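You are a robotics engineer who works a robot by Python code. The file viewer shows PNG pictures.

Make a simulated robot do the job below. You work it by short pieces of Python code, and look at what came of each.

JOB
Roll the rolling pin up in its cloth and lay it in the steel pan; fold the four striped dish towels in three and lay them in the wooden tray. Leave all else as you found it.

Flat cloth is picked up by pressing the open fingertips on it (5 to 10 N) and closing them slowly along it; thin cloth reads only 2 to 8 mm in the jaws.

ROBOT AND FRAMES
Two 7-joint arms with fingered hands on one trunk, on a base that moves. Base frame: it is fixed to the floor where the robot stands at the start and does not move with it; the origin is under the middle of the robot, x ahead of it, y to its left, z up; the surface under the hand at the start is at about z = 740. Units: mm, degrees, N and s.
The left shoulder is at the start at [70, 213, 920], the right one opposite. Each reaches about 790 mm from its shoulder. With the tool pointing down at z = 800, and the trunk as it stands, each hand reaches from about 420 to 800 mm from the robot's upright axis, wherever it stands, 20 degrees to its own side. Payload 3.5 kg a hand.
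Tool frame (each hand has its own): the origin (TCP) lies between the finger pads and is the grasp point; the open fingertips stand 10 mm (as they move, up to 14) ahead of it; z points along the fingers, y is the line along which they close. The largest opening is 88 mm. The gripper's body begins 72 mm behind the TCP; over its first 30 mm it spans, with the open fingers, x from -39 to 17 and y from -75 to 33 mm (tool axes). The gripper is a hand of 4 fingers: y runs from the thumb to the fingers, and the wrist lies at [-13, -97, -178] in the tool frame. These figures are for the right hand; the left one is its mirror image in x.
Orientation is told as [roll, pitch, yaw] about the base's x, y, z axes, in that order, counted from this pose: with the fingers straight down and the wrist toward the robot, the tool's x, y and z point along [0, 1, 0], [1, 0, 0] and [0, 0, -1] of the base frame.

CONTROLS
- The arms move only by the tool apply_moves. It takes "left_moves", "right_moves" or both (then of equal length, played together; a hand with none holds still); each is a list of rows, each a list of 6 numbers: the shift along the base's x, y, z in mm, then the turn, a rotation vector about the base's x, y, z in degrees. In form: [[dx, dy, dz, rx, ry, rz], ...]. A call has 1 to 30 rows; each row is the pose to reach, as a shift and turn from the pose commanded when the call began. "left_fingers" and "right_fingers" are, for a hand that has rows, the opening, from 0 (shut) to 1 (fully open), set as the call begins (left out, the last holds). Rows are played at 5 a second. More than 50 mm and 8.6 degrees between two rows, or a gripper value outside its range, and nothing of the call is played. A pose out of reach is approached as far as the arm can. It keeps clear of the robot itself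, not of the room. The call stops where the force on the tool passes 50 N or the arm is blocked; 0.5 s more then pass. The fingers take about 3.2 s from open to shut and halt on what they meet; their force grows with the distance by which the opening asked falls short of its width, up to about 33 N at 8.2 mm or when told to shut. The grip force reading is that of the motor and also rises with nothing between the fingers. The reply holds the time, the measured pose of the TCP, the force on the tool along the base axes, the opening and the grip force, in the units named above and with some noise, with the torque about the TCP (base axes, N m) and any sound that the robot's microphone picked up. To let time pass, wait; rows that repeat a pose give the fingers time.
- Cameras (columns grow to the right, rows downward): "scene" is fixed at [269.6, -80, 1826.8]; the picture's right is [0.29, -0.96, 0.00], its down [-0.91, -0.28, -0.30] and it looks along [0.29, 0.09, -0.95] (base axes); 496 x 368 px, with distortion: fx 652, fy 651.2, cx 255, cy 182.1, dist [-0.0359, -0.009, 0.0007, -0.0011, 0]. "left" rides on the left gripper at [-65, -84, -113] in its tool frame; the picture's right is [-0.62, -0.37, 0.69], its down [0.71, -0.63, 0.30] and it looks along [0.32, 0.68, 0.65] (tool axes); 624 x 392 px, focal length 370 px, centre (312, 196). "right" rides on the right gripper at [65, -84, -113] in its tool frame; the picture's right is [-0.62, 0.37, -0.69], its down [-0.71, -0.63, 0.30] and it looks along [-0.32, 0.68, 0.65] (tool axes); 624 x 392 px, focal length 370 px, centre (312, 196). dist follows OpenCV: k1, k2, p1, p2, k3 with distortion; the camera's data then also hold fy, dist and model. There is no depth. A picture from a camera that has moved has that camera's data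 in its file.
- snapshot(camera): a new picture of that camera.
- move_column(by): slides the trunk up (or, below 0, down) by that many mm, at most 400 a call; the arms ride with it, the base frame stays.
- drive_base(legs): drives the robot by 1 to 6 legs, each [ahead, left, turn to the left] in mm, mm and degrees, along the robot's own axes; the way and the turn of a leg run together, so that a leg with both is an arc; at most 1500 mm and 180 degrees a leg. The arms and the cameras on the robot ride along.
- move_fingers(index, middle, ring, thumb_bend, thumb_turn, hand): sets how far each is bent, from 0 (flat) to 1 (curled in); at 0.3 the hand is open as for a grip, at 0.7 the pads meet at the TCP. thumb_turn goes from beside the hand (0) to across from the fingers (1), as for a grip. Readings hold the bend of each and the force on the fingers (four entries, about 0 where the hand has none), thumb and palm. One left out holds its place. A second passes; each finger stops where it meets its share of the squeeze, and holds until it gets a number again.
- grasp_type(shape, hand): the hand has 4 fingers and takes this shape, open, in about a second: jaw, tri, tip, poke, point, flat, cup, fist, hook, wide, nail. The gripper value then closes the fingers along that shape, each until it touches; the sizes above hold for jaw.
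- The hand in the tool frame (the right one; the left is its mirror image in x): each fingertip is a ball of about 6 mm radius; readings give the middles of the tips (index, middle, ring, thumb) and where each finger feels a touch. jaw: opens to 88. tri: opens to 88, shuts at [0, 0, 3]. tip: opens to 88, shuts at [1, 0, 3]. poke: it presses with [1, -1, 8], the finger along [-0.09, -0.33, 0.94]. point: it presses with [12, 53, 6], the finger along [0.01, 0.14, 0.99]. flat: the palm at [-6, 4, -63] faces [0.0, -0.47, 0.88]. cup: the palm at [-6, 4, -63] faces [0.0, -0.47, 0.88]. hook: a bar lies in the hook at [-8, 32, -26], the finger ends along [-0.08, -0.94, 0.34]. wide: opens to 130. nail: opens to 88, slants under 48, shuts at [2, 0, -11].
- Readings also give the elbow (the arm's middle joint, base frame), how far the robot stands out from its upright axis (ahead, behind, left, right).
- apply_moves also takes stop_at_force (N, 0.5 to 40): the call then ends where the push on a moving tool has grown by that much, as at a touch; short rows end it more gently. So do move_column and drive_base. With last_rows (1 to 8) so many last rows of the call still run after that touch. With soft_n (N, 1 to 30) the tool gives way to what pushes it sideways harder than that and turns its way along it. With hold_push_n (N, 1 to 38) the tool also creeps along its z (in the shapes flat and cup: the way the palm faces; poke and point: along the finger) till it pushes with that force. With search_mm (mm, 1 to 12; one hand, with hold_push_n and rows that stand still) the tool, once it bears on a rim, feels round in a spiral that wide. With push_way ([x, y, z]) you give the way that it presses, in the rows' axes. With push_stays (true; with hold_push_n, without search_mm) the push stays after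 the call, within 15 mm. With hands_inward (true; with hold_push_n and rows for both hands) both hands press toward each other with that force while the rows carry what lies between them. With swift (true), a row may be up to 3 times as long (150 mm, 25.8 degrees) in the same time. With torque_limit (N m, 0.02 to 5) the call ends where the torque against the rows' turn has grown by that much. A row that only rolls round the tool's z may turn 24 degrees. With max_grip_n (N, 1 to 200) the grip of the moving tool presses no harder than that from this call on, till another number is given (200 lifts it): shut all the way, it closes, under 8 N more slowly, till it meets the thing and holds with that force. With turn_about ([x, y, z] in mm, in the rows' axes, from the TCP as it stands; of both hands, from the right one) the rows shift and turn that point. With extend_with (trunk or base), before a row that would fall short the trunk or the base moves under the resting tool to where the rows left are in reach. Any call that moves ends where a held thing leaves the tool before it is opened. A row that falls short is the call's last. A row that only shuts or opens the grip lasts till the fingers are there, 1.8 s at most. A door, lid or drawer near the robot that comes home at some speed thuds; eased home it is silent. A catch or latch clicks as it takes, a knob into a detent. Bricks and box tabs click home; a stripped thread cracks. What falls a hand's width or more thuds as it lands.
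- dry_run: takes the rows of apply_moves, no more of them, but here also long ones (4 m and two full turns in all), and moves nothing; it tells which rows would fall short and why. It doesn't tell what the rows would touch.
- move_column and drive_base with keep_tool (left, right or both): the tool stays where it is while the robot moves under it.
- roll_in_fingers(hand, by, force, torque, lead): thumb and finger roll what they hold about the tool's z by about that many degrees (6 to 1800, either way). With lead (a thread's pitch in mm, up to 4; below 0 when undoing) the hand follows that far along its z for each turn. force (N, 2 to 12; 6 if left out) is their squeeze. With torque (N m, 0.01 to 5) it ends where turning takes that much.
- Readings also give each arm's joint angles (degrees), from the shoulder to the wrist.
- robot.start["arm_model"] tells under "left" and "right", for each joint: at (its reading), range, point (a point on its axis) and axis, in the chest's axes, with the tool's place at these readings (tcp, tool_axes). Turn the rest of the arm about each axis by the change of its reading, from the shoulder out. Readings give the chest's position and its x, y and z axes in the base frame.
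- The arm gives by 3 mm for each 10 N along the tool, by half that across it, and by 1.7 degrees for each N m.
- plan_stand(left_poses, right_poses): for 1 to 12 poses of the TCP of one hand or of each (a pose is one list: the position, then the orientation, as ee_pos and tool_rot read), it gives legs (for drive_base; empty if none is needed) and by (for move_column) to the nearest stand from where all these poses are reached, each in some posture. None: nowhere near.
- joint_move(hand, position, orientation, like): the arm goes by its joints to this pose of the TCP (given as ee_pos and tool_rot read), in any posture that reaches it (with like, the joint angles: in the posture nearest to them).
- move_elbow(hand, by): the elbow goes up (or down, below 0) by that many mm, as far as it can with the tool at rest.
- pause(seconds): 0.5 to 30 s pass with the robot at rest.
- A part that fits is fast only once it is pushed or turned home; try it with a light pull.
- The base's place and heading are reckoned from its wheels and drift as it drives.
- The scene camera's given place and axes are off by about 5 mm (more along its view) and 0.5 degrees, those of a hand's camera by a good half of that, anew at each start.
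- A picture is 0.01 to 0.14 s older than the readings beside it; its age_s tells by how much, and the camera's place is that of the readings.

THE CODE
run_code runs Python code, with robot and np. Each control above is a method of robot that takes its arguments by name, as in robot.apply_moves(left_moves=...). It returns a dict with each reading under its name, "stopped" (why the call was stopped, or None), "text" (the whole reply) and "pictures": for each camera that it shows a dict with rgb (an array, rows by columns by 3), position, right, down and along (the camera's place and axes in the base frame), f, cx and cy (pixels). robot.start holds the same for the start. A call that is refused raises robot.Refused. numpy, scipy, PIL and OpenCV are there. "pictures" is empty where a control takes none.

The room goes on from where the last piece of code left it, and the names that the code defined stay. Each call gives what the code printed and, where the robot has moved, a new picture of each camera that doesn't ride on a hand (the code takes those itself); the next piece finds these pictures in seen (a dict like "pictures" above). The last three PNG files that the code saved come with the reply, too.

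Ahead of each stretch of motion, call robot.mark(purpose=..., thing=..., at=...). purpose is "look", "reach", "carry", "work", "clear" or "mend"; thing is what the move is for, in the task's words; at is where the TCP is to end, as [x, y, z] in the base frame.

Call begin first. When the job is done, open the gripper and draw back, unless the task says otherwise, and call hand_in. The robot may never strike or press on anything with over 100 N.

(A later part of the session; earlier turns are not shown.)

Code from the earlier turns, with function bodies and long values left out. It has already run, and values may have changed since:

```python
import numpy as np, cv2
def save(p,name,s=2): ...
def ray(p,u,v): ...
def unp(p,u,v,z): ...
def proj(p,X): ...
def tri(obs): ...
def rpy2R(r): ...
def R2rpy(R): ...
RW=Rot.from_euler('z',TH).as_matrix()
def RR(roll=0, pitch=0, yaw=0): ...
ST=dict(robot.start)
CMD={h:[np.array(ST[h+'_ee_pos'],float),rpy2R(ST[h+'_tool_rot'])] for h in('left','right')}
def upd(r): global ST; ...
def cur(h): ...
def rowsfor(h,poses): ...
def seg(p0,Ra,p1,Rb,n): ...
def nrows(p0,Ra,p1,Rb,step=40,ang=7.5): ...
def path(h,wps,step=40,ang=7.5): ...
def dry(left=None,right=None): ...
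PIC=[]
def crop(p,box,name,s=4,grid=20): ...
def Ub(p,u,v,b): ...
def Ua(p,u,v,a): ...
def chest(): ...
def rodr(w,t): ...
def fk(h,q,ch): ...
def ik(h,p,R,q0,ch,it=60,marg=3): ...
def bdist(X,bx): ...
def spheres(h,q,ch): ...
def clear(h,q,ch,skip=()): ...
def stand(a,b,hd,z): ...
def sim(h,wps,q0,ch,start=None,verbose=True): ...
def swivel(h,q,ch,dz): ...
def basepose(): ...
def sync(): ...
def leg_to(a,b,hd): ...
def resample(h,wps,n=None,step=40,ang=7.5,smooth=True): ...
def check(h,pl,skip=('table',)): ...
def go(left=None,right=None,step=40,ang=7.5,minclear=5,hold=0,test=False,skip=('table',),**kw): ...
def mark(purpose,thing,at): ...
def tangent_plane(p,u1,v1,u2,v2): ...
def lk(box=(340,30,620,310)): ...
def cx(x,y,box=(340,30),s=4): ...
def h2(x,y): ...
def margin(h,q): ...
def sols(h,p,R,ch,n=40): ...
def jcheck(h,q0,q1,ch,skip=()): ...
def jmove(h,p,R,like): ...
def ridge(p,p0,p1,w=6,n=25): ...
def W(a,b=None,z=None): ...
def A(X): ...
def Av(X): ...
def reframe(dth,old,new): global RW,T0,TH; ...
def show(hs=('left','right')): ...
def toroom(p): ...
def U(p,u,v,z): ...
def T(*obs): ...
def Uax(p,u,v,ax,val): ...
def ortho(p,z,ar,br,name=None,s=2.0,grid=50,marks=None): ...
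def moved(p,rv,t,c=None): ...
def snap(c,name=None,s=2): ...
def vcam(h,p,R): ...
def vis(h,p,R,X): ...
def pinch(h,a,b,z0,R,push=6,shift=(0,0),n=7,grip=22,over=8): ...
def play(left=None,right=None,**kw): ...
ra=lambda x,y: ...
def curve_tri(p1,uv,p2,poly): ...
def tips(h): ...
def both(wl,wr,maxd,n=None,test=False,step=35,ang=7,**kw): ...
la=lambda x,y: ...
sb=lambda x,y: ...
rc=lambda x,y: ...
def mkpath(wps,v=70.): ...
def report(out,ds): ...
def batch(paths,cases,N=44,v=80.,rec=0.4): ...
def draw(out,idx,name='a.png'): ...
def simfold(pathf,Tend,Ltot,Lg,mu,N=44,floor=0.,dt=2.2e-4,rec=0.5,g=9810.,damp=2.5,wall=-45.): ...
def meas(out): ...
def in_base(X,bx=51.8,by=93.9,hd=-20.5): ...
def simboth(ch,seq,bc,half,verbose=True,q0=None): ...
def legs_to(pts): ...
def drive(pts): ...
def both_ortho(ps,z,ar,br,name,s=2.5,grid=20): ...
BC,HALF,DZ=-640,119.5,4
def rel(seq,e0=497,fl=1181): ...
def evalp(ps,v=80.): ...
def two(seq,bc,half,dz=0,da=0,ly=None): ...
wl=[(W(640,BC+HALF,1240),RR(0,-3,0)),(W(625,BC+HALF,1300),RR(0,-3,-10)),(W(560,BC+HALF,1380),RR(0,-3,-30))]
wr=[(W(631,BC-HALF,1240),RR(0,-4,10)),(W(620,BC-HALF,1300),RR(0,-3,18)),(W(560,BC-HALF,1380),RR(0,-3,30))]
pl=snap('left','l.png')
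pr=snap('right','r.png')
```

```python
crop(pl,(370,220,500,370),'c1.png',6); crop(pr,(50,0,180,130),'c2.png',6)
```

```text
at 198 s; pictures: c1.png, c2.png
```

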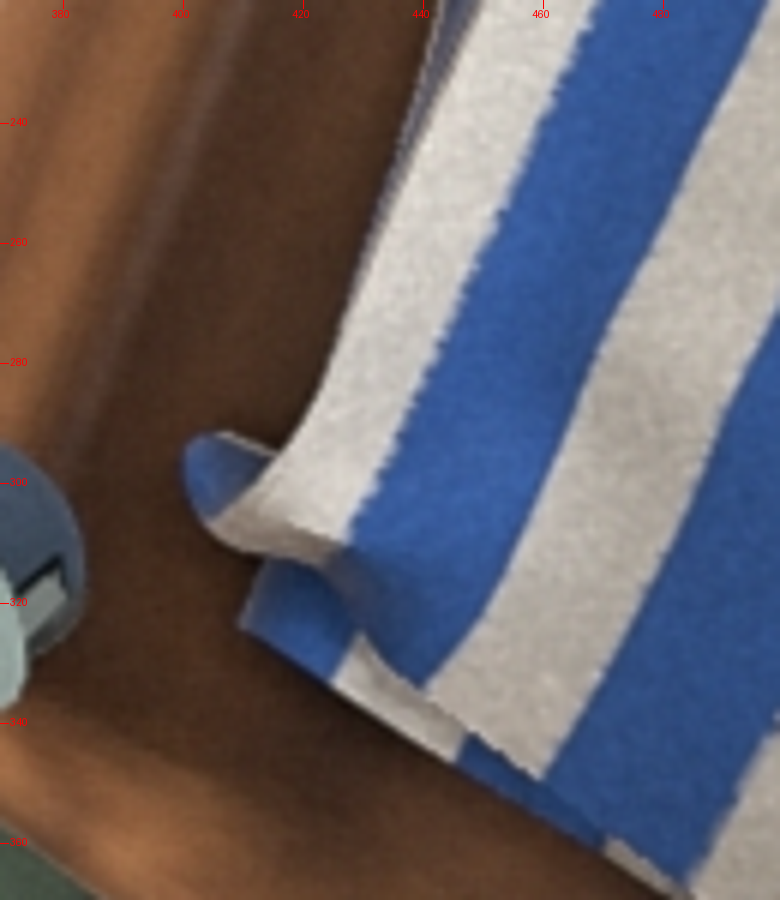

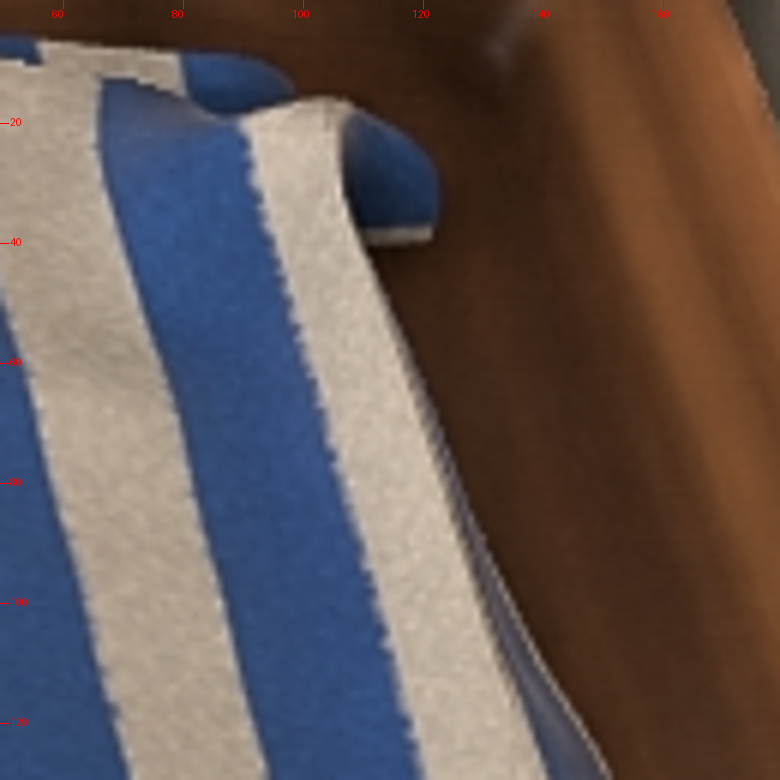

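```python
out=[]
for p in PIC:
    if p['cam']=='scene': continue
    pts=np.array([[600,-310,1200],[540,-220,1190],[540,-400,1190],[670,-220,1200],[670,-400,1200]],float)
    uv=proj(p,pts)
    ok=[(0<u<624 and 0<v<392) for u,v in np.nan_to_num(uv,nan=-99)]
    if sum(ok)>=4: out.append(p['id']); print(p['id'],p['cam'],np.round(p['position']),sum(ok),np.round(uv[0]))
```

```text
0 left [ 293.  181. 1370.] 5 [182. 218.]
1 left [ 390.  159. 1321.] 5 [ 91. 260.]
3 left [ 313.  121. 1307.] 4 [173.  32.]
6 left [ 314.  119. 1307.] 4 [172.  32.]
7 left [ 314.  119. 1307.] 4 [172.  33.]
9 left [ 313.  120. 1307.] 4 [172.  33.]
11 left [ 314.  120. 1307.] 4 [172.  32.]
13 left [ 313.  120. 1307.] 4 [172.  32.]
15 left [ 314.  120. 1307.] 4 [172.  32.]
17 left [ 314.  120. 1307.] 4 [173.  32.]
19 left [ 314.  121. 1307.] 4 [173.  32.]
21 left [ 313.  120. 1307.] 4 [172.  33.]
23 left [ 314.  120. 1307.] 4 [173.  32.]
25 left [ 313.  121. 1307.] 4 [173.  32.]
27 left [ 313.  120. 1307.] 4 [172.  33.]
29 left [ 313.  120. 1307.] 4 [172.  33.]
30 left [ 313.  119. 1307.] 4 [172.  33.]
32 left [ 312.  120. 1307.] 4 [172.  33.]
34 left [ 314.  120. 1307.] 4 [172.  32.]
35 left [ 313.  121. 1307.] 4 [173.  33.]
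37 left [ 314.  120. 1307.] 4 [173.  32.]
38 left [ 314.  120. 1307.] 4 [173.  32.]
40 left [ 313.  119. 1307.] 4 [172.  33.]
42 left [ 313.  119. 1307.] 4 [172.  33.]
46 left [ 216.   33. 1706.] 5 [331. 298.]
48 left [ 363.  305. 1331.] 4 [219.   8.]
50 left [ 368.  279. 1354.] 4 [178.  31.]
51 left [ 338.  222. 1539.] 5 [440. 190.]
at 198 s; pictures: none, as the robot has not moved
```

```python
for p in PIC[44:80]:
    if p['cam']!='scene': print(p['id'],p['cam'],np.round(p['position']),np.round(p['along'],2))
save(PIC[51],'a.png',2); save(PIC[46],'b.png',2)
```

```text
44 right [ 322. -148.  951.] [ 0.6 -0.6 -0.6]
45 right [ 130. -220.  951.] [ 0.3 -0.7 -0.6]
46 left [ 216.   33. 1706.] [ 0.4 -0.7 -0.6]
47 right [ 130. -221. 1350.] [ 0.3 -0.7 -0.6]
48 left [ 363.  305. 1331.] [ 0.5 -0.6 -0.6]
50 left [ 368.  279. 1354.] [ 0.4 -0.6 -0.7]
51 left [ 338.  222. 1539.] [ 0.6 -0.7 -0.3]
52 right [ 303. -245. 1342.] [ 0.5  0.8 -0.2]
54 right [ 286.   65. 1352.] [ 0.8  0.1 -0.6]
57 right [ 286.   66. 1352.] [ 0.8  0.1 -0.6]
58 right [ 297.  111. 1326.] [ 0.8  0.1 -0.6]
59 right [ 297.  111. 1326.] [ 0.8  0.1 -0.6]
60 left [ 245.  188. 1522.] [ 1.  -0.1 -0.2]
61 right [ 242.  -50. 1524.] [ 1.   0.1 -0.2]
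64 right [ 243.  -46. 1523.] [ 1.   0.1 -0.2]
65 left [ 246.  184. 1522.] [ 1.  -0.1 -0.2]
66 left [ 282.  197. 1584.] [ 0.7 -0.2 -0.7]
67 right [ 279.  -56. 1586.] [ 0.7  0.2 -0.6]
69 left [ 284. -499. 1583.] [ 0.7 -0.2 -0.6]
70 right [ 284. -752. 1586.] [ 0.7  0.2 -0.6]
71 left [ 335. -509. 1694.] [ 1.  -0.2  0.2]
72 right [ 335. -769. 1685.] [1.  0.2 0.2]
73 left [ 430. -517. 1506.] [ 0.7 -0.2 -0.7]
74 right [ 429. -760. 1496.] [ 0.7  0.2 -0.7]
75 left [ 446. -521. 1431.] [ 0.8 -0.2 -0.6]
76 right [ 459. -760. 1424.] [ 0.8  0.2 -0.6]
77 left [ 352. -583. 1649.] [0.9 0.3 0.1]
78 left [ 441. -579. 1484.] [ 0.7  0.3 -0.7]
79 right [ 432. -763. 1477.] [ 0.8  0.2 -0.6]
at 198 s; pictures: a.png, b.png
```

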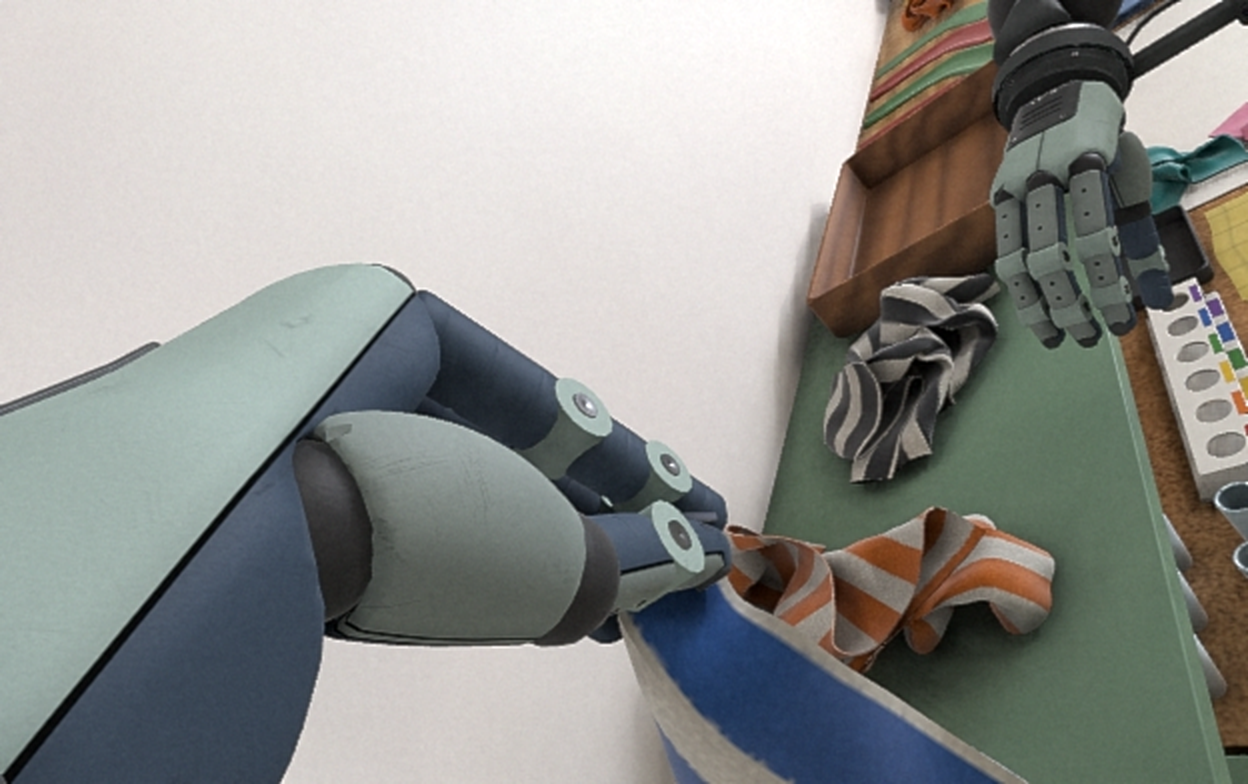

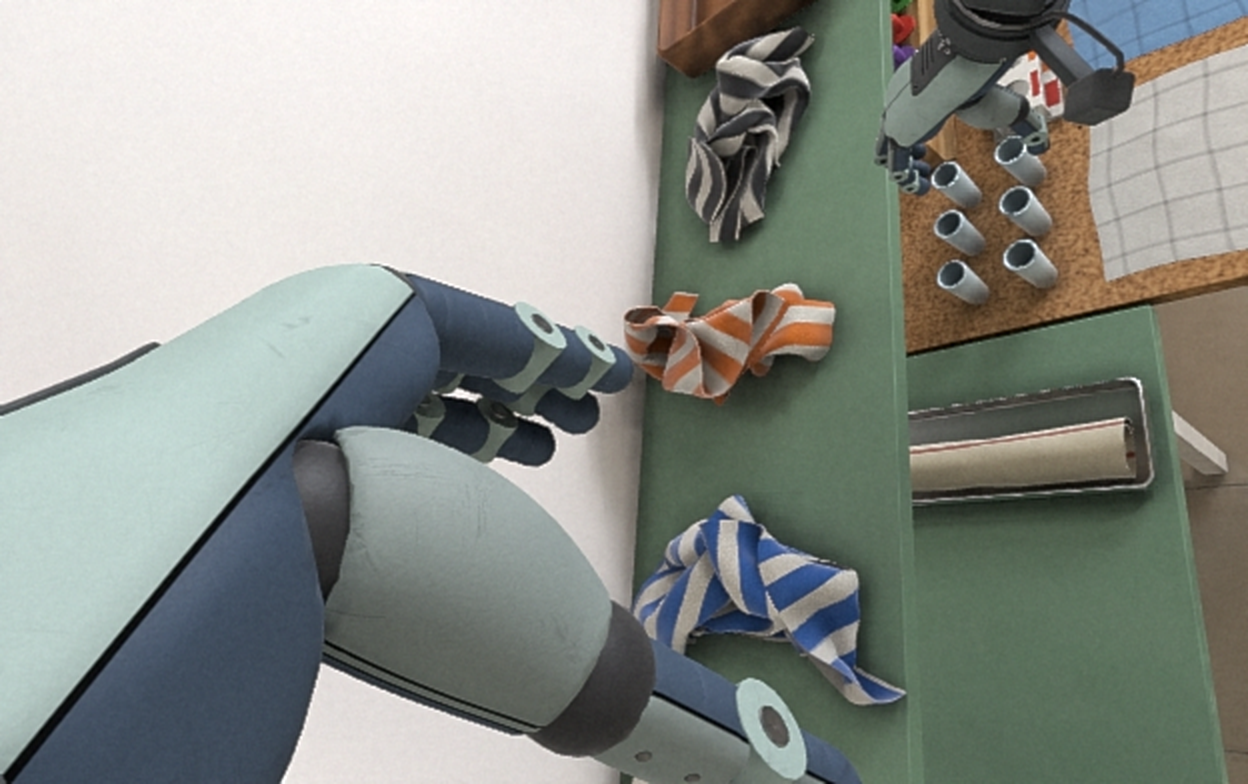

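```python
Xb=np.array([[a,b,1190] for a in (510,570,630,690) for b in (-190,-250,-310,-370,-430)],float)
for a,b,z,rp in [(540,-240,1340,(0,-3,-30)),(560,-230,1330,(0,0,-40)),(560,-200,1320,(0,0,-30)),(540,-220,1350,(0,0,-20)),(580,-230,1350,(0,0,-35))]:
    print('L',a,b,z,rp,vis('left',W(a,b,z),RR(*rp),Xb).reshape(4,5).astype(int).tolist())
for a,b,z,rp in [(470,-640,1400,(0,-15,60)),(450,-680,1380,(0,-20,50)),(480,-620,1380,(0,-10,40)),(430,-720,1380,(0,-25,50)),(480,-600,1400,(0,-10,50))]:
    print('R',a,b,z,rp,vis('right',W(a,b,z),RR(*rp),Xb).reshape(4,5).astype(int).tolist())
for i in (51,52,54,58,60,61): print(i,np.round(PIC[i]['tool'][0]),np.round(R2rpy(PIC[i]['tool'][1])))
```

```text
L 540 -240 1340 (0, -3, -30) [[0, 1, 1, 1, 0], [1, 1, 1, 1, 1], [1, 1, 1, 1, 1], [1, 1, 1, 1, 1]]
L 560 -230 1330 (0, 0, -40) [[0, 1, 1, 1, 1], [1, 1, 1, 1, 1], [1, 1, 1, 1, 1], [0, 1, 1, 1, 1]]
L 560 -200 1320 (0, 0, -30) [[1, 1, 1, 0, 0], [1, 1, 1, 1, 0], [1, 1, 1, 1, 0], [1, 1, 1, 1, 1]]
L 540 -220 1350 (0, 0, -20) [[1, 1, 1, 0, 0], [1, 1, 1, 1, 1], [1, 1, 1, 1, 1], [1, 1, 1, 1, 1]]
L 580 -230 1350 (0, 0, -35) [[0, 1, 0, 0, 0], [1, 1, 1, 1, 1], [1, 1, 1, 1, 1], [1, 1, 1, 1, 1]]
R 470 -640 1400 (0, -15, 60) [[1, 1, 1, 1, 1], [1, 1, 1, 1, 1], [1, 1, 1, 1, 1], [1, 1, 1, 1, 1]]
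R 450 -680 1380 (0, -20, 50) [[0, 1, 1, 1, 1], [1, 1, 1, 1, 1], [1, 1, 1, 1, 1], [1, 1, 1, 1, 1]]
R 480 -620 1380 (0, -10, 40) [[0, 0, 1, 1, 1], [0, 0, 1, 1, 1], [0, 1, 1, 1, 1], [0, 1, 1, 1, 1]]
R 430 -720 1380 (0, -25, 50) [[1, 1, 1, 1, 1], [1, 1, 1, 1, 1], [1, 1, 1, 1, 1], [1, 1, 1, 1, 1]]
R 480 -600 1400 (0, -10, 50) [[0, 1, 1, 1, 1], [1, 1, 1, 1, 1], [1, 1, 1, 1, 1], [1, 1, 1, 1, 1]]
51 [ 441.  130. 1469.] [-10. -28. -60.]
52 [ 395. -130. 1291.] [  0. -32.  78.]
54 [ 389.   95. 1240.] [ 60.  -0. -22.]
58 [ 401.  141. 1213.] [ 60.   0. -22.]
60 [ 390.  195. 1470.] [-10. -35. -15.]
61 [ 389.  -56. 1471.] [ 10. -35.  15.]
at 198 s; pictures: none, as the robot has not moved
```

```python
mark('reach','black striped dish towel',(545,-235,1340))
L=[(W(545,-380,1375),RR(0,-3,-30)),(W(545,-235,1340),RR(0,-3,-30))]
Rr=[(W(450,-690,1380),RR(0,-20,50))]
if go(left=L,right=Rr,test=True,skip=()):
    r=go(left=L,right=Rr,skip=()); show()
    pl=snap('left','l.png'); pr=snap('right','r.png')
    both_ortho([pl,pr],1185,(480,720),(-460,-160),'o.png',s=3)
```

```text
check left 8 rows (np.float64(0.21591600808788033), (143, 'bwall', 'palm'), array([128.,  27.,  20.,  18.,  26., -81., -73.]))
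check right 8 rows (np.float64(0.07428815870817088), (154, 'bwall', 'palm'), array([140.,  35.,  74.,  88.,  41., -27., -61.]))
t 200.7 stop  base [ -88.5 -630.7   -0.9] chest z 1268.9
  left [ 546.3 -233.3 1339. ] rpy [  0.   -3.1 -30. ] F [0.3 0.3 0.1] w 28.2 gf 0.0 elb [ 214. -298. 1418.] q [129.  27.  20.  20.  28. -79. -74.]
  right [ 451.7 -689.4 1378.7] rpy [  0.1 -20.1  49.7] F [0.3 0.5 0.1] w 27.2 gf 0.0 elb [ 149. -996. 1458.] q [139.  35.  75.  88.  42. -26. -61.]
pic 90 left at [ 436.1 -245.  1447.6]
pic 91 right at [ 325.2 -737.5 1456.4]
at 201 s; pictures: scene, l.png, r.png, o.png
```

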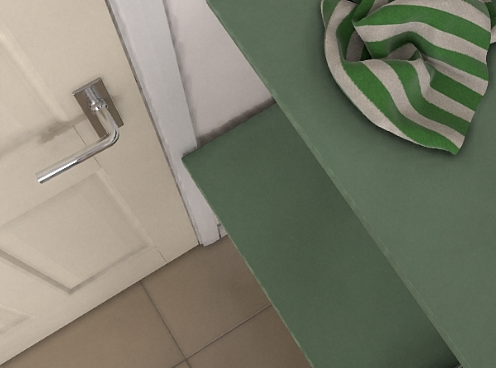

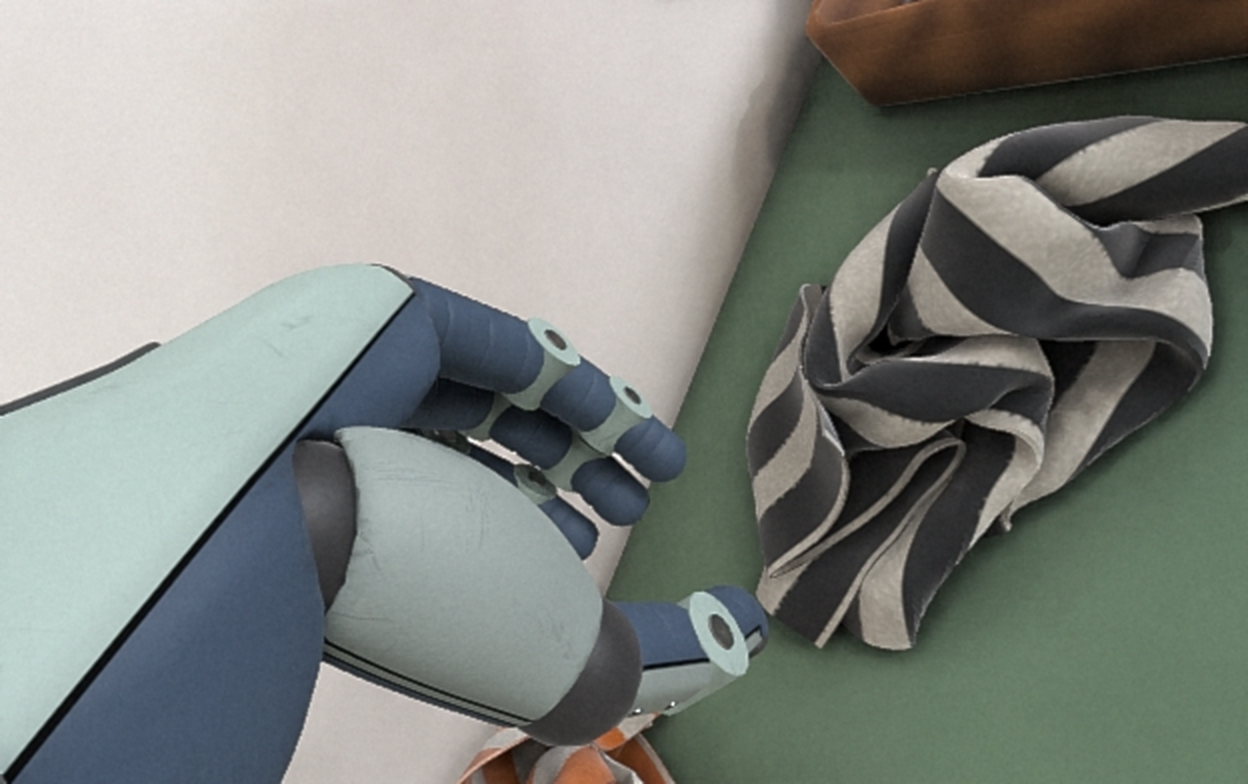

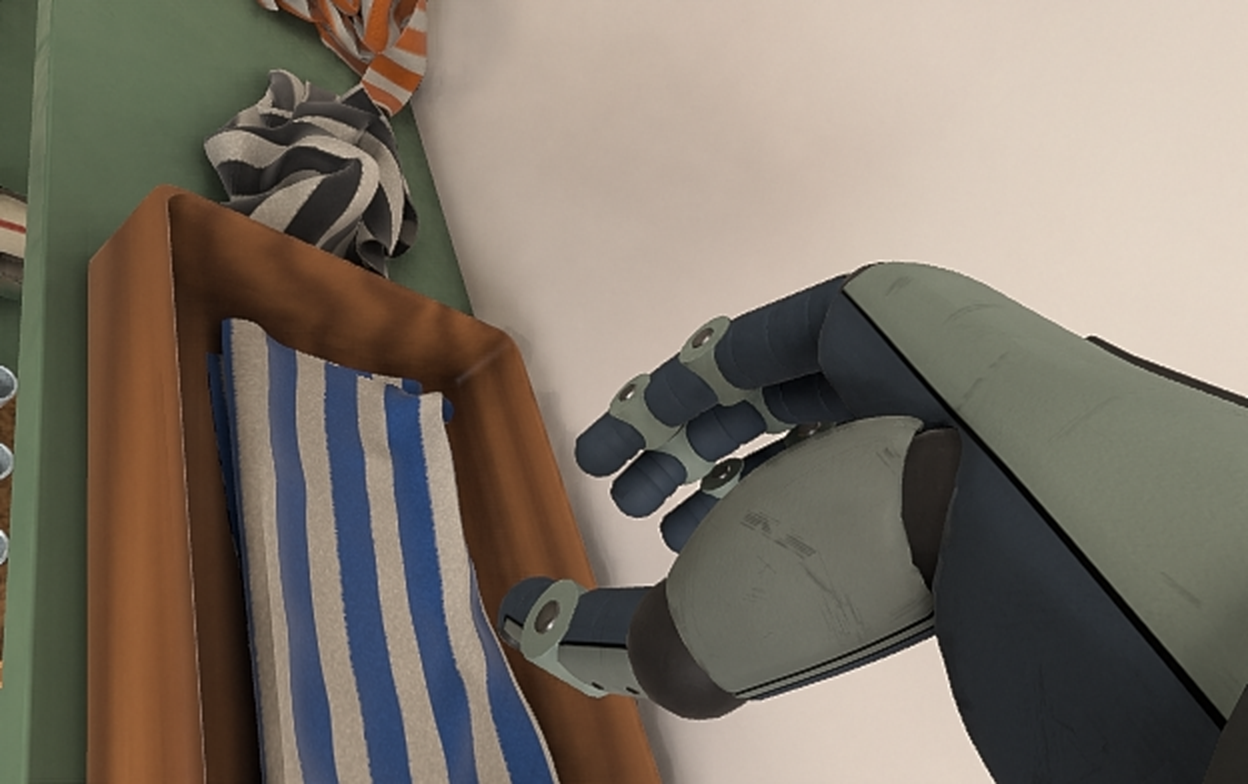

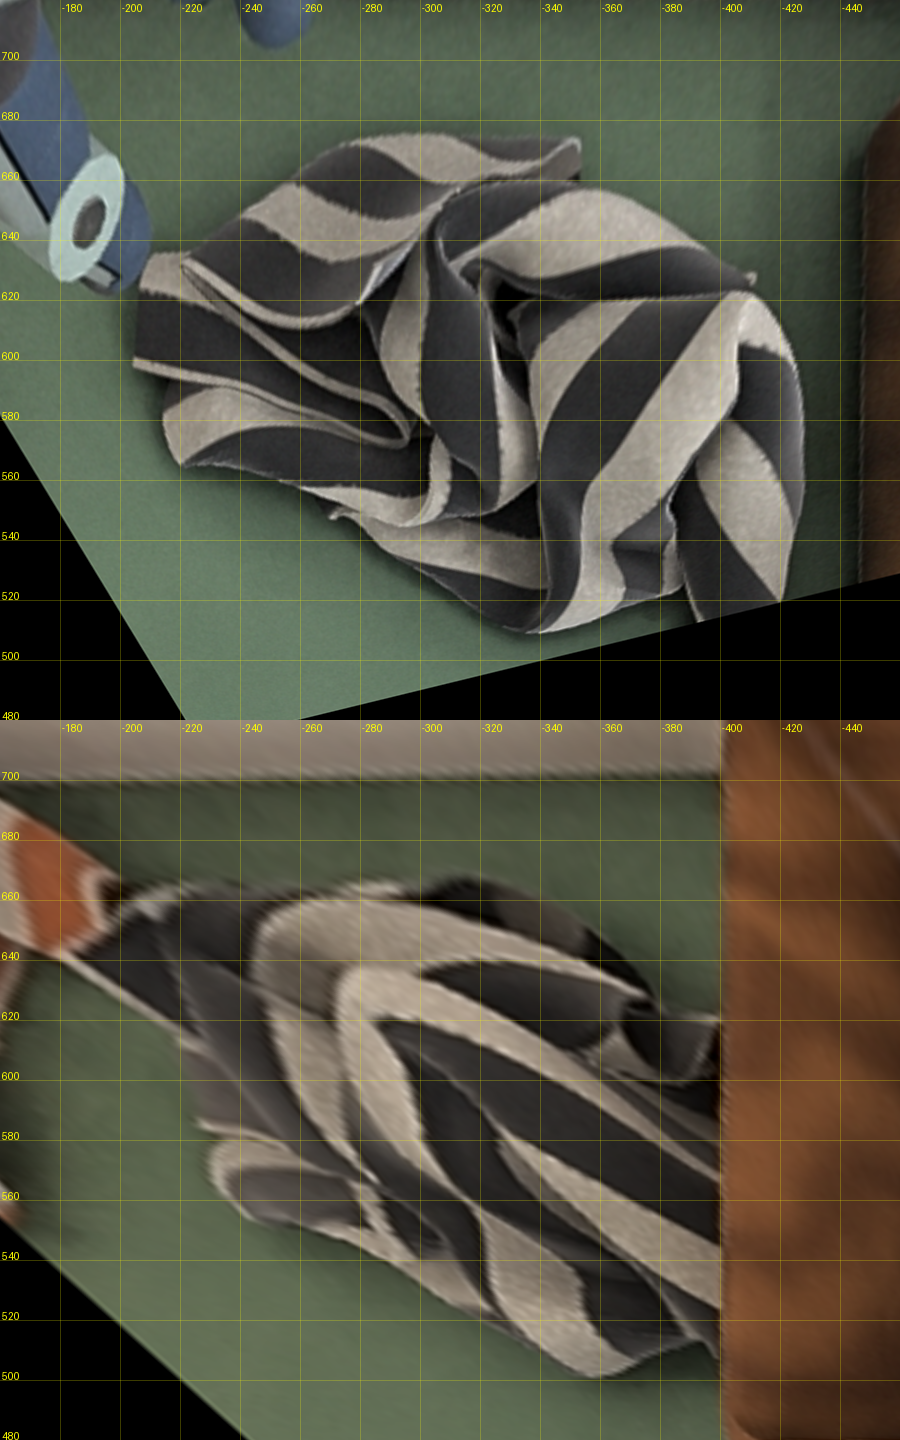

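```python
crop(pl,(360,190,520,340),'c1.png',6); crop(pr,(110,20,230,110),'c2.png',8); crop(PIC[51],(400,160,500,250),'c3.png',8)
```

```text
at 201 s; pictures: c1.png, c2.png, c3.png
```

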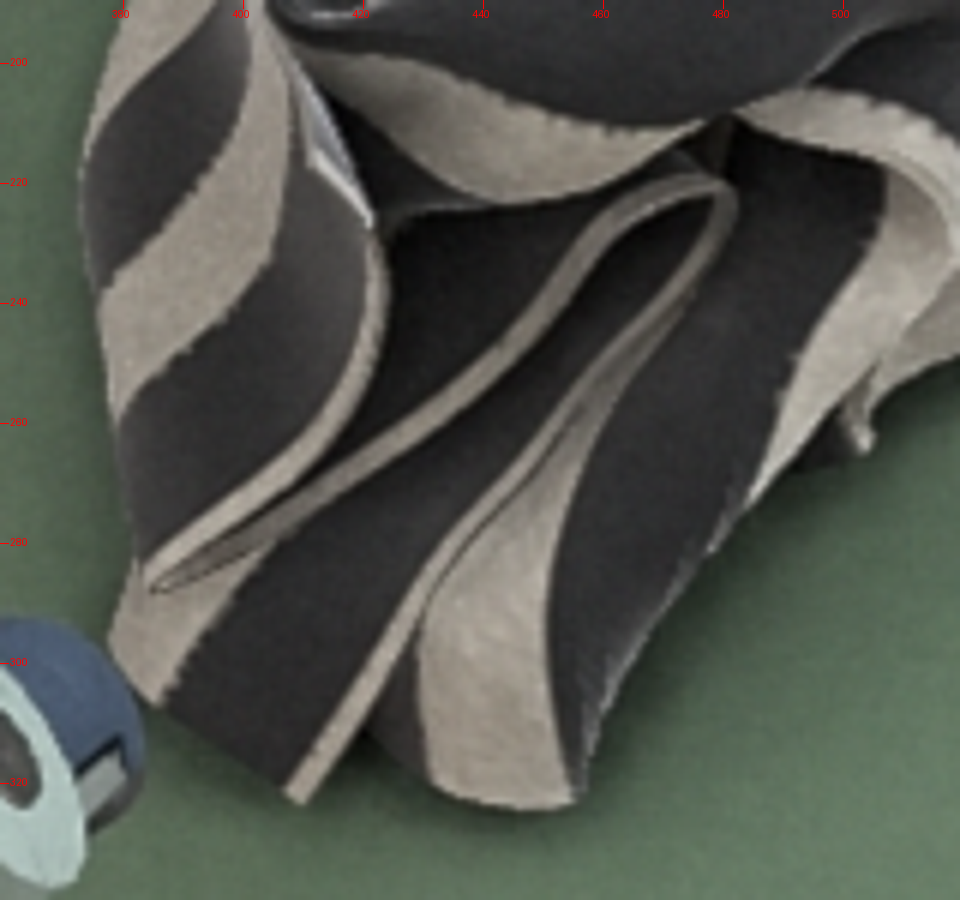

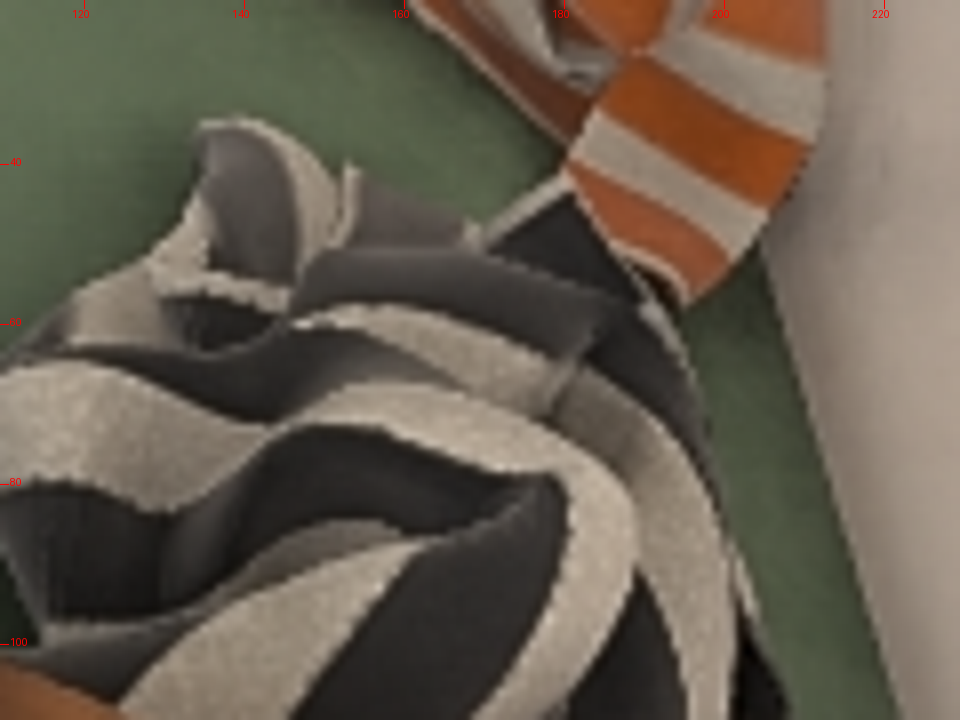

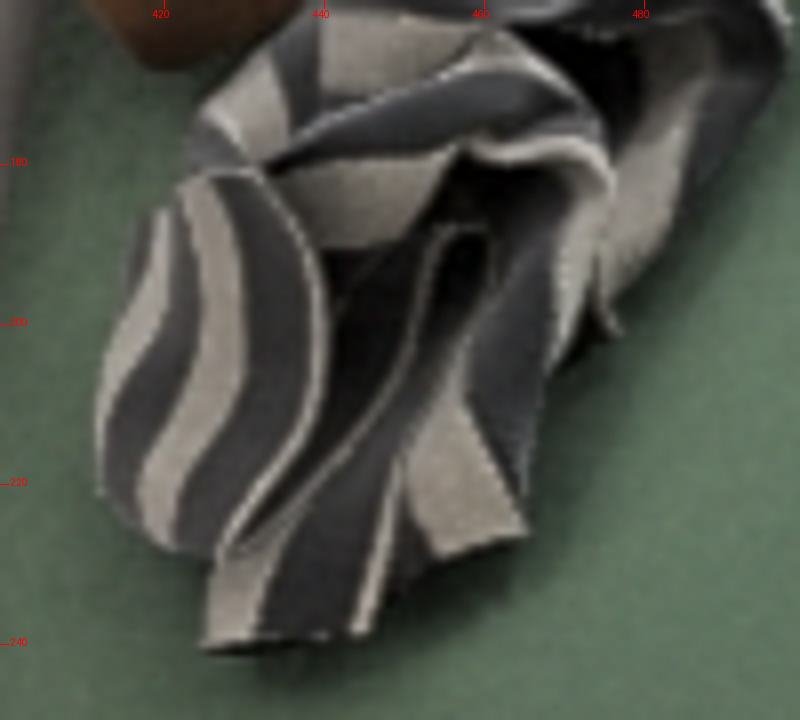

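```python
print('corner',T((pl,410.5,323),(pr,153,39.5)))
print('b/w',T((pl,386.5,306.5),(pr,167.5,47.5)))
print('pleat',T((pl,384,287.5),(pr,180,41)))
print('lobe',T((pl,456,322.5),(pr,134.5,35)))
for z in (1176,1185): print(z,[np.round(U(pl,u,v,z)) for u,v in [(410.5,323),(386.5,306.5),(377,297),(430,285),(456,322.5),(433,322),(482,222),(422,227)]])
print('51',T((PIC[51],445,239),(PIC[46],367,120)))
```

```text
corner (array([ 599.6, -202.9, 1174.7]), [array([4.4, 2.9]), array([2.6, 0.7])])
b/w (array([ 622.7, -206. , 1178.8]), [array([4.6, 2.9]), array([2.9, 0.5])])
pleat (array([ 616.6, -222.3, 1206.2]), [array([-0., -0.]), array([-0.1,  0. ])])
lobe (array([ 567.6, -218.9, 1172.4]), [array([3.8, 2.5]), array([2.2, 0.7])])
1176 [array([ 603., -203., 1176.]), array([ 630., -206., 1176.]), array([ 642., -209., 1176.]), array([ 599., -237., 1176.]), array([ 569., -220., 1176.]), array([ 586., -212., 1176.]), array([ 576., -297., 1176.]), array([ 624., -280., 1176.])]
1185 [array([ 598., -205., 1185.]), array([ 623., -207., 1185.]), array([ 636., -210., 1185.]), array([ 593., -238., 1185.]), array([ 565., -221., 1185.]), array([ 581., -213., 1185.]), array([ 572., -295., 1185.]), array([ 618., -279., 1185.])]
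51 (array([ 187.3,  357.9, 1822.8]), [array([nan, nan]), array([nan, nan])])
at 201 s; pictures: none, as the robot has not moved
```

```python
for z in (1175,1180,1185,1190,1195,1200):
    X=U(pl,410.5,323,z); Y=U(pl,386.5,306.5,z); print(z,np.round(X),np.round(proj(pr,X[None])[0],1),np.round(proj(pr,Y[None])[0],1),np.round(proj(PIC[51],X[None])[0],1),np.round(proj(PIC[51],Y[None])[0],1))
print(ST['left_fingertips'])
```

```text
1175 [ 604. -203. 1175.] [158.2  41.7] [173.   52.2] [442.5 243.8] [428.  247.8]
1180 [ 601. -204. 1180.] [158.5  38.8] [173.2  49.2] [442.5 240.9] [428.1 244.8]
1185 [ 598. -205. 1185.] [158.8  35.8] [173.3  46.2] [442.4 237.9] [428.3 241.9]
1190 [ 595. -206. 1190.] [159.2  32.7] [173.5  43.1] [442.3 234.8] [428.4 238.9]
1195 [ 591. -206. 1195.] [159.5  29.6] [173.7  40. ] [442.2 231.8] [428.5 235.9]
1200 [ 588. -207. 1200.] [159.9  26.4] [173.9  36.8] [442.2 228.7] [428.6 232.8]
[[-5.4, 20.8, 3.1], [9.6, 18.6, 3.2], [23.6, 20.4, -0.5], [-0.4, -19.9, 1.9]]
at 201 s; pictures: none, as the robot has not moved
```

```python
print([j['range'] for j in robot.start['arm_model']['left']['joints']] if 'joints' in robot.start['arm_model']['left'] else robot.start['arm_model']['left'])
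for z in (1185,1190,1195,1200,1206,1212):
    X=U(pl,384,287.5,z); print(z,np.round(X),np.round(proj(pr,X[None])[0]-[5.3,0],1),np.round(proj(PIC[51],X[None])[0]+[2.6,-.7],1))
for yaw,pit in ((-50,0),(-40,0),(-30,0),(-40,-10),(-20,0)):
    print(yaw,pit,go(left=[(W(598,-205,1250),RR(0,pit,yaw)),(W(604,-208,1184),RR(0,pit,yaw))],test=True,skip=('shelf',)))
```

```text
{'at': [163.27, 39.28, 62.56, 114.9, 75.29, -23.47, -18.26], 'range': [[-66.0, 170.0], [-23.0, 147.0], [-147.0, 147.0], [2.0, 144.0], [-84.0, 84.0], [-115.0, 115.0], [-172.0, 172.0]], 'point': [[68.0, 145.3, 0.3], [68.0, 212.8, 0.3], [87.6, 268.9, 66.0], [150.7, 379.7, 231.0], [264.2, 190.8, 267.9], [326.2, 199.4, 231.7], [359.5, 199.2, 187.9]], 'axis': [[0.0, -1.0, -0.0001], [-0.9583, 0.0, 0.2857], [-0.2212, -0.633, -0.7419], [0.7671, 0.3567, -0.5331], [0.4542, 0.2849, 0.8441], [0.2433, -0.9511, 0.19], [-0.6052, 0.0042, 0.7961]], 'slides': [False, False, False, False, False, False, False], 'tcp': [423.8, 186.1, 54.3], 'tool_axes': [[0.0064, 1.0, -0.0005], [1.0, -0.0064, 0.0043], [0.0043, -0.0005, -1.0]]}
1185 [ 632. -220. 1185.] [174.1  54.7] [426.8 237.1]
1190 [ 629. -221. 1190.] [174.2  51.6] [427.  234.2]
1195 [ 625. -221. 1195.] [174.3  48.4] [427.2 231.3]
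1200 [ 621. -222. 1200.] [174.4  45.1] [427.4 228.4]
1206 [ 617. -222. 1206.] [174.6  41.1] [427.6 224.8]
1212 [ 612. -223. 1212.] [174.7  37. ] [427.8 221.2]
check left 5 rows (np.float64(47.02883793131301), (122, 'bwall', 'palm'), array([110.,  35.,  27.,  22.,   0., -74., -76.]))
left hand would fall short: row 1, 2, 3, 4, 5 (row 1: the arm is stretched; short by 17.0 mm and 3.0 degrees; no clear posture reaches the last pose from here; it does with the base 71.0 mm ahead and 71.0 to the left; it does with the tool turned by [0.0, -30.0, 0.0] degrees about the base axes; with extend_with the robot looks for a place from which the rows are in reach)
-50 0 False
check left 5 rows (np.float64(34.98027908906638), (113, 'bwall', 'palm'), array([109.,  33.,  25.,  20.,   0., -71., -67.]))
left hand would fall short: row 1, 2, 3, 4, 5 (row 1: the arm is stretched; short by 10.0 mm and 1.0 degrees; no clear posture reaches the last pose from here; it does with the base 100.0 mm ahead and 0.0 to the left; it does with the tool turned by [6.0, -29.0, 0.0] degrees about the base axes; with extend_with the robot looks for a place from which the rows are in reach)
-40 0 False
check left 5 rows (np.float64(22.138614225929018), (103, 'bwall', 'palm'), array([102.,  29.,  25.,   5.,  -1., -75., -57.]))
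left hand would fall short: row 2, 3, 4, 5 (row 2: the arm is stretched; short by 33.0 mm and 1.0 degrees; no clear posture reaches the last pose from here; it does with the base 100.0 mm ahead and 0.0 to the left; it does with the tool turned by [11.0, -28.0, 0.0] degrees about the base axes; with extend_with the robot looks for a place from which the rows are in reach)
-30 0 False
check left 5 rows (np.float64(23.325026507567724), (112, 'bwall', 'palm'), array([100.,  33.,  39.,   6.,  -1., -76., -71.]))
left hand would fall short: row 2, 3, 4, 5 (row 2: the arm is stretched; short by 26.0 mm and 3.0 degrees; no clear posture reaches the last pose from here; it does with the base 100.0 mm ahead and 0.0 to the left; it does with the tool turned by [5.0, -29.0, 5.0] degrees about the base axes; with extend_with the robot looks for a place from which the rows are in reach)
-40 -10 False
check left 5 rows (np.float64(9.29617414356235), (94, 'bwall', 'palm'), array([106.,  29.,  19.,  11.,  -0., -67., -48.]))
left hand would fall short: row 3, 4 (row 3: the arm is stretched; short by 35.0 mm and 3.0 degrees; another posture of the arm reaches the last pose; with extend_with the robot looks for a place from which the rows are in reach)
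-20 0 False
at 201 s; pictures: scene
```

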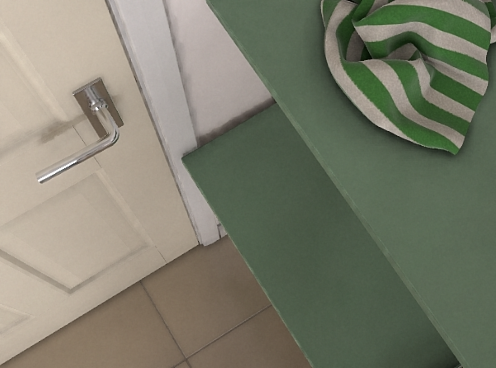

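```python
crop(PIC[46],(335,5,425,125),'c1.png',8); crop(PIC[51],(425,125,515,215),'c2.png',9); crop(pl,(440,40,624,200),'c3.png',5)
print({k:v for k,v in ST.items() if 'stand' in k or 'out' in k})
```

```text
{'stands out': [680.0, 260.0, 530.0, 430.0], "left joints allow a turn about the tool's z of": [0.0, -110.0], "right joints allow a turn about the tool's z of": [110.0, -90.0]}
at 201 s; pictures: c1.png, c2.png, c3.png
```

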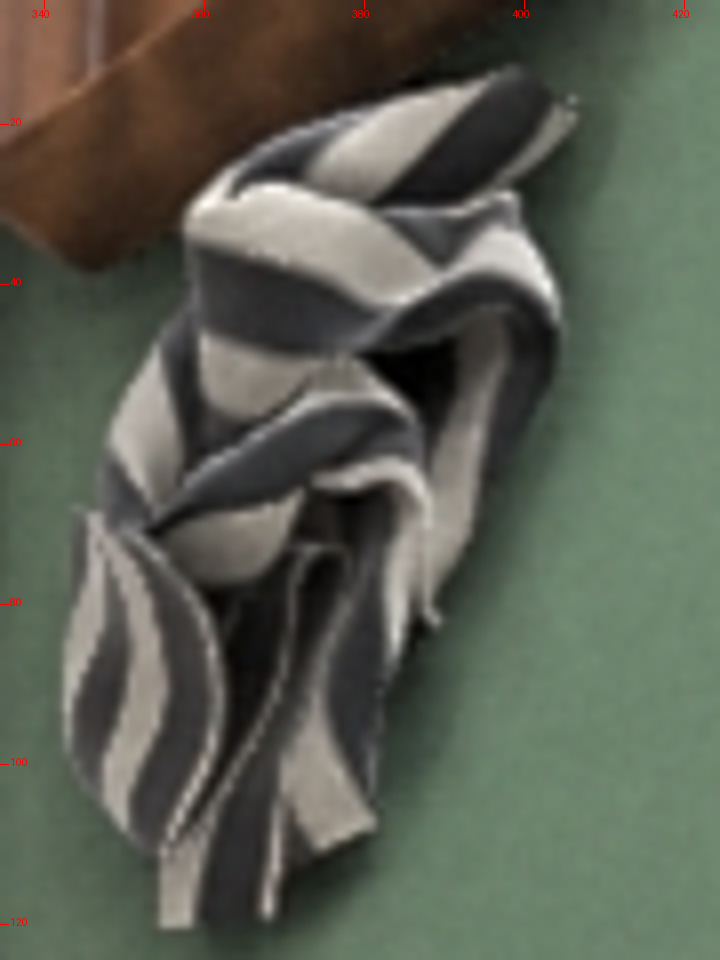

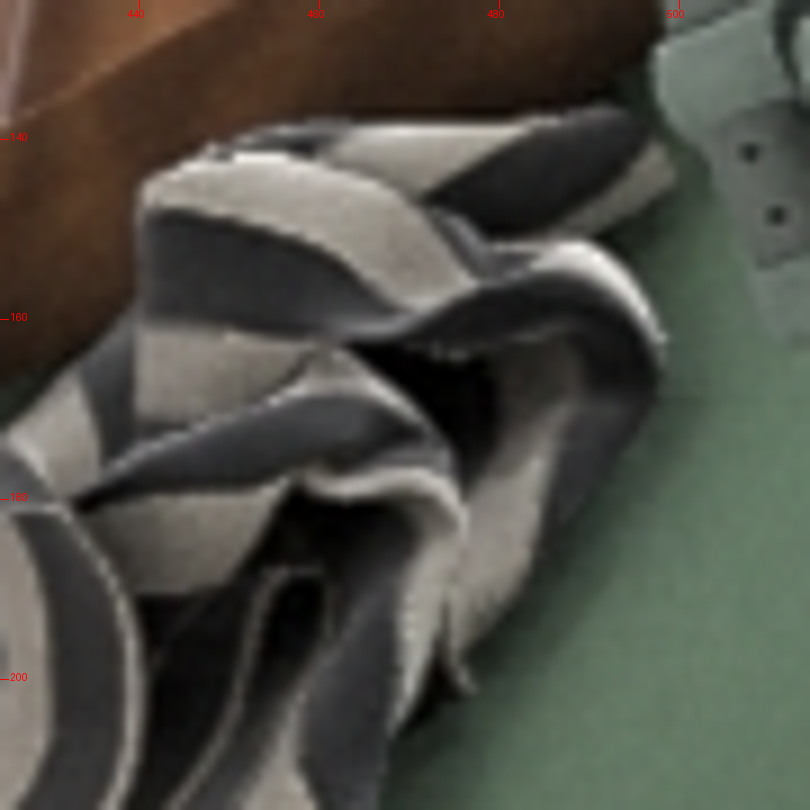

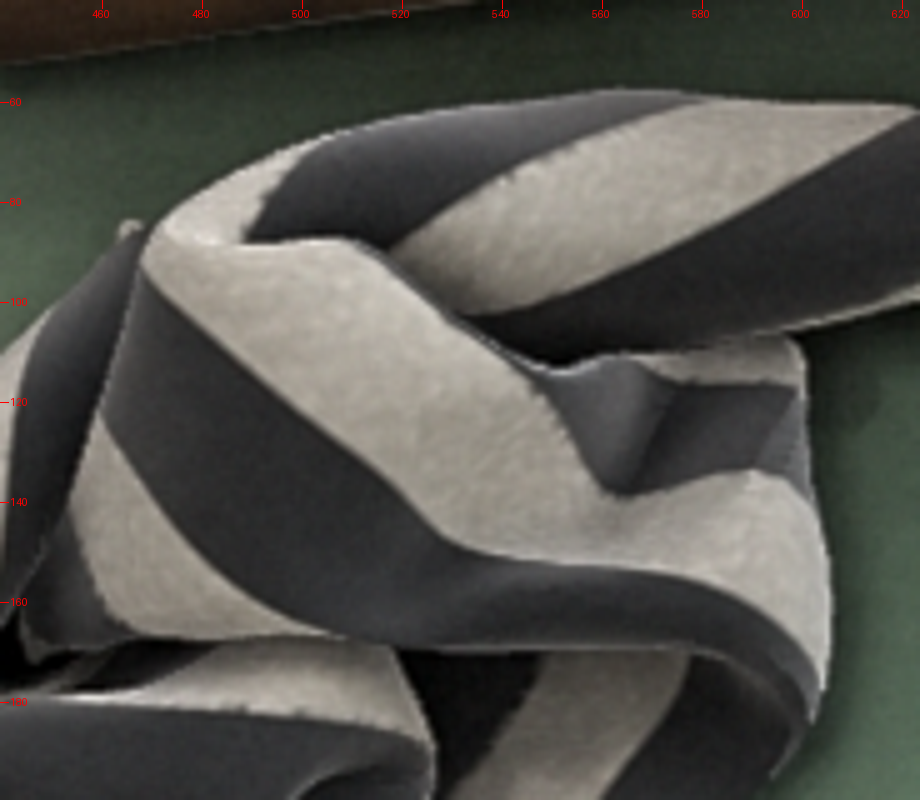

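```python
print(ST['trunk travel left (down, up)'], A(chest()[0]), np.round(RW.T@chest()[1],3))
q0=ST['left_joint angles']
for bb in (-500,-450,-400):
  for pit,yaw in ((-10,-40),(-12,-30),(-8,-45)):
    ch=stand(-80,bb,0,1268); q,e=ik('left',W(545,-235,1340),RR(0,-3,-30),q0,ch)
    print(bb,pit,yaw)
    sim('left',[('down',W(604,-208,1184),RR(0,pit,yaw))],q,ch)
```

```text
[-832.0, 8.0] [ -82.4 -629.1 1268.9] [[ 1.  0.  0.]
 [-0.  1.  0.]
 [-0. -0.  1.]]
-500 -10 -40
   down err 0/0 q [114.  33.  54.  44.  33. -46. -89.] elbow [ 231. -144. 1360.] (51, 'shelf', 'palm')
-500 -12 -30
   down err 0/0 q [116.  40.  58.  57.  35. -29. -82.] elbow [ 212. -118. 1364.] (50, 'shelf', 'palm')
-500 -8 -45
   down err 0/0 q [112.  28.  49.  34.  31. -57. -91.] elbow [ 245. -167. 1355.] (53, 'shelf', 'palm')
-450 -10 -40
   down err 0/0 q [115.  33.  58.  51.  35. -38. -86.] elbow [ 231.  -99. 1366.] (51, 'shelf', 'palm')
-450 -12 -30
   down err 0/0 q [117.  37.  61.  63.  35. -23. -77.] elbow [ 218.  -78. 1368.] (50, 'shelf', 'palm')
-450 -8 -45
   down err 0/0 q [114.  28.  54.  43.  34. -47. -89.] elbow [ 242. -119. 1364.] (53, 'shelf', 'palm')
-400 -10 -40
   down err 0/0 q [115.  30.  60.  56.  35. -32. -81.] elbow [ 237.  -62. 1370.] (51, 'shelf', 'palm')
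-400 -12 -30
   down err 0/0 q [116.  34.  62.  66.  36. -18. -72.] elbow [ 227.  -45. 1372.] (50, 'shelf', 'palm')
-400 -8 -45
   down err 0/0 q [115.  26.  57.  49.  35. -40. -85.] elbow [ 245.  -79. 1369.] (53, 'shelf', 'palm')
at 201 s; pictures: none, as the robot has not moved
```

```python
def drive(pts,**kw):
    r=upd(robot.drive_base(legs=legs_to(pts),**kw))
    for h in CMD:
        p,R=cur(h); F=np.array(ST[h+'_contact_force']); CMD[h]=[p-0.2*F*(np.linalg.norm(F)>1.2),R]
    if r['stopped']: print('STOPPED',r['stopped'])
    show(); return r
mark('reach','black striped dish towel',(590,-198,1240))
r=drive([(-84,-480,0)],keep_tool='left')
p1=snap('left',False)
L=[(W(590,-198,1240),RR(0,-10,-40))]
r=go(left=L,skip=(),left_fingers=0.3); show()
p2=snap('left','l.png'); pr=snap('right','r.png')
```

```text
t 204.3 stop  base [ -83.1 -477.8   -0.1] chest z 1269.0
  left [ 545.3 -235.4 1338.6] rpy [  0.   -3.1 -30. ] F [ 0.2  0.2 -0.1] w 28.2 gf 0.0 elb [ 184. -161. 1467.] q [140.  25.  45.  52.  51. -48. -75.]
  right [ 457.7 -532.  1379.1] rpy [  0.1 -20.1  50.6] F [ 0.   0.4 -0.6] w 27.2 gf 0.1 elb [ 160. -842. 1459.] q [139.  35.  75.  88.  42. -26. -61.]
pic 92 left at [ 435.3 -247.2 1447.3]
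t 206.0 stop  base [ -83.1 -477.9   -0.1] chest z 1269.0
  left [ 591.9 -198.5 1239.4] rpy [  0.1 -10.1 -40.1] F [0.  0.3 0.2] w 28.2 gf 0.1 elb [ 211. -120. 1399.] q [125.  34.  48.  51.  32. -47. -83.]
  right [ 457.7 -531.8 1379. ] rpy [  0.1 -20.1  50.6] F [0.4 0.1 0.1] w 27.2 gf 0.2 elb [ 160. -842. 1459.] q [139.  35.  75.  88.  42. -26. -61.]
pic 93 left at [ 472.  -182.5 1336.3]
pic 94 right at [ 332.2 -582.  1456.6]
at 206 s; pictures: scene, l.png, r.png
```

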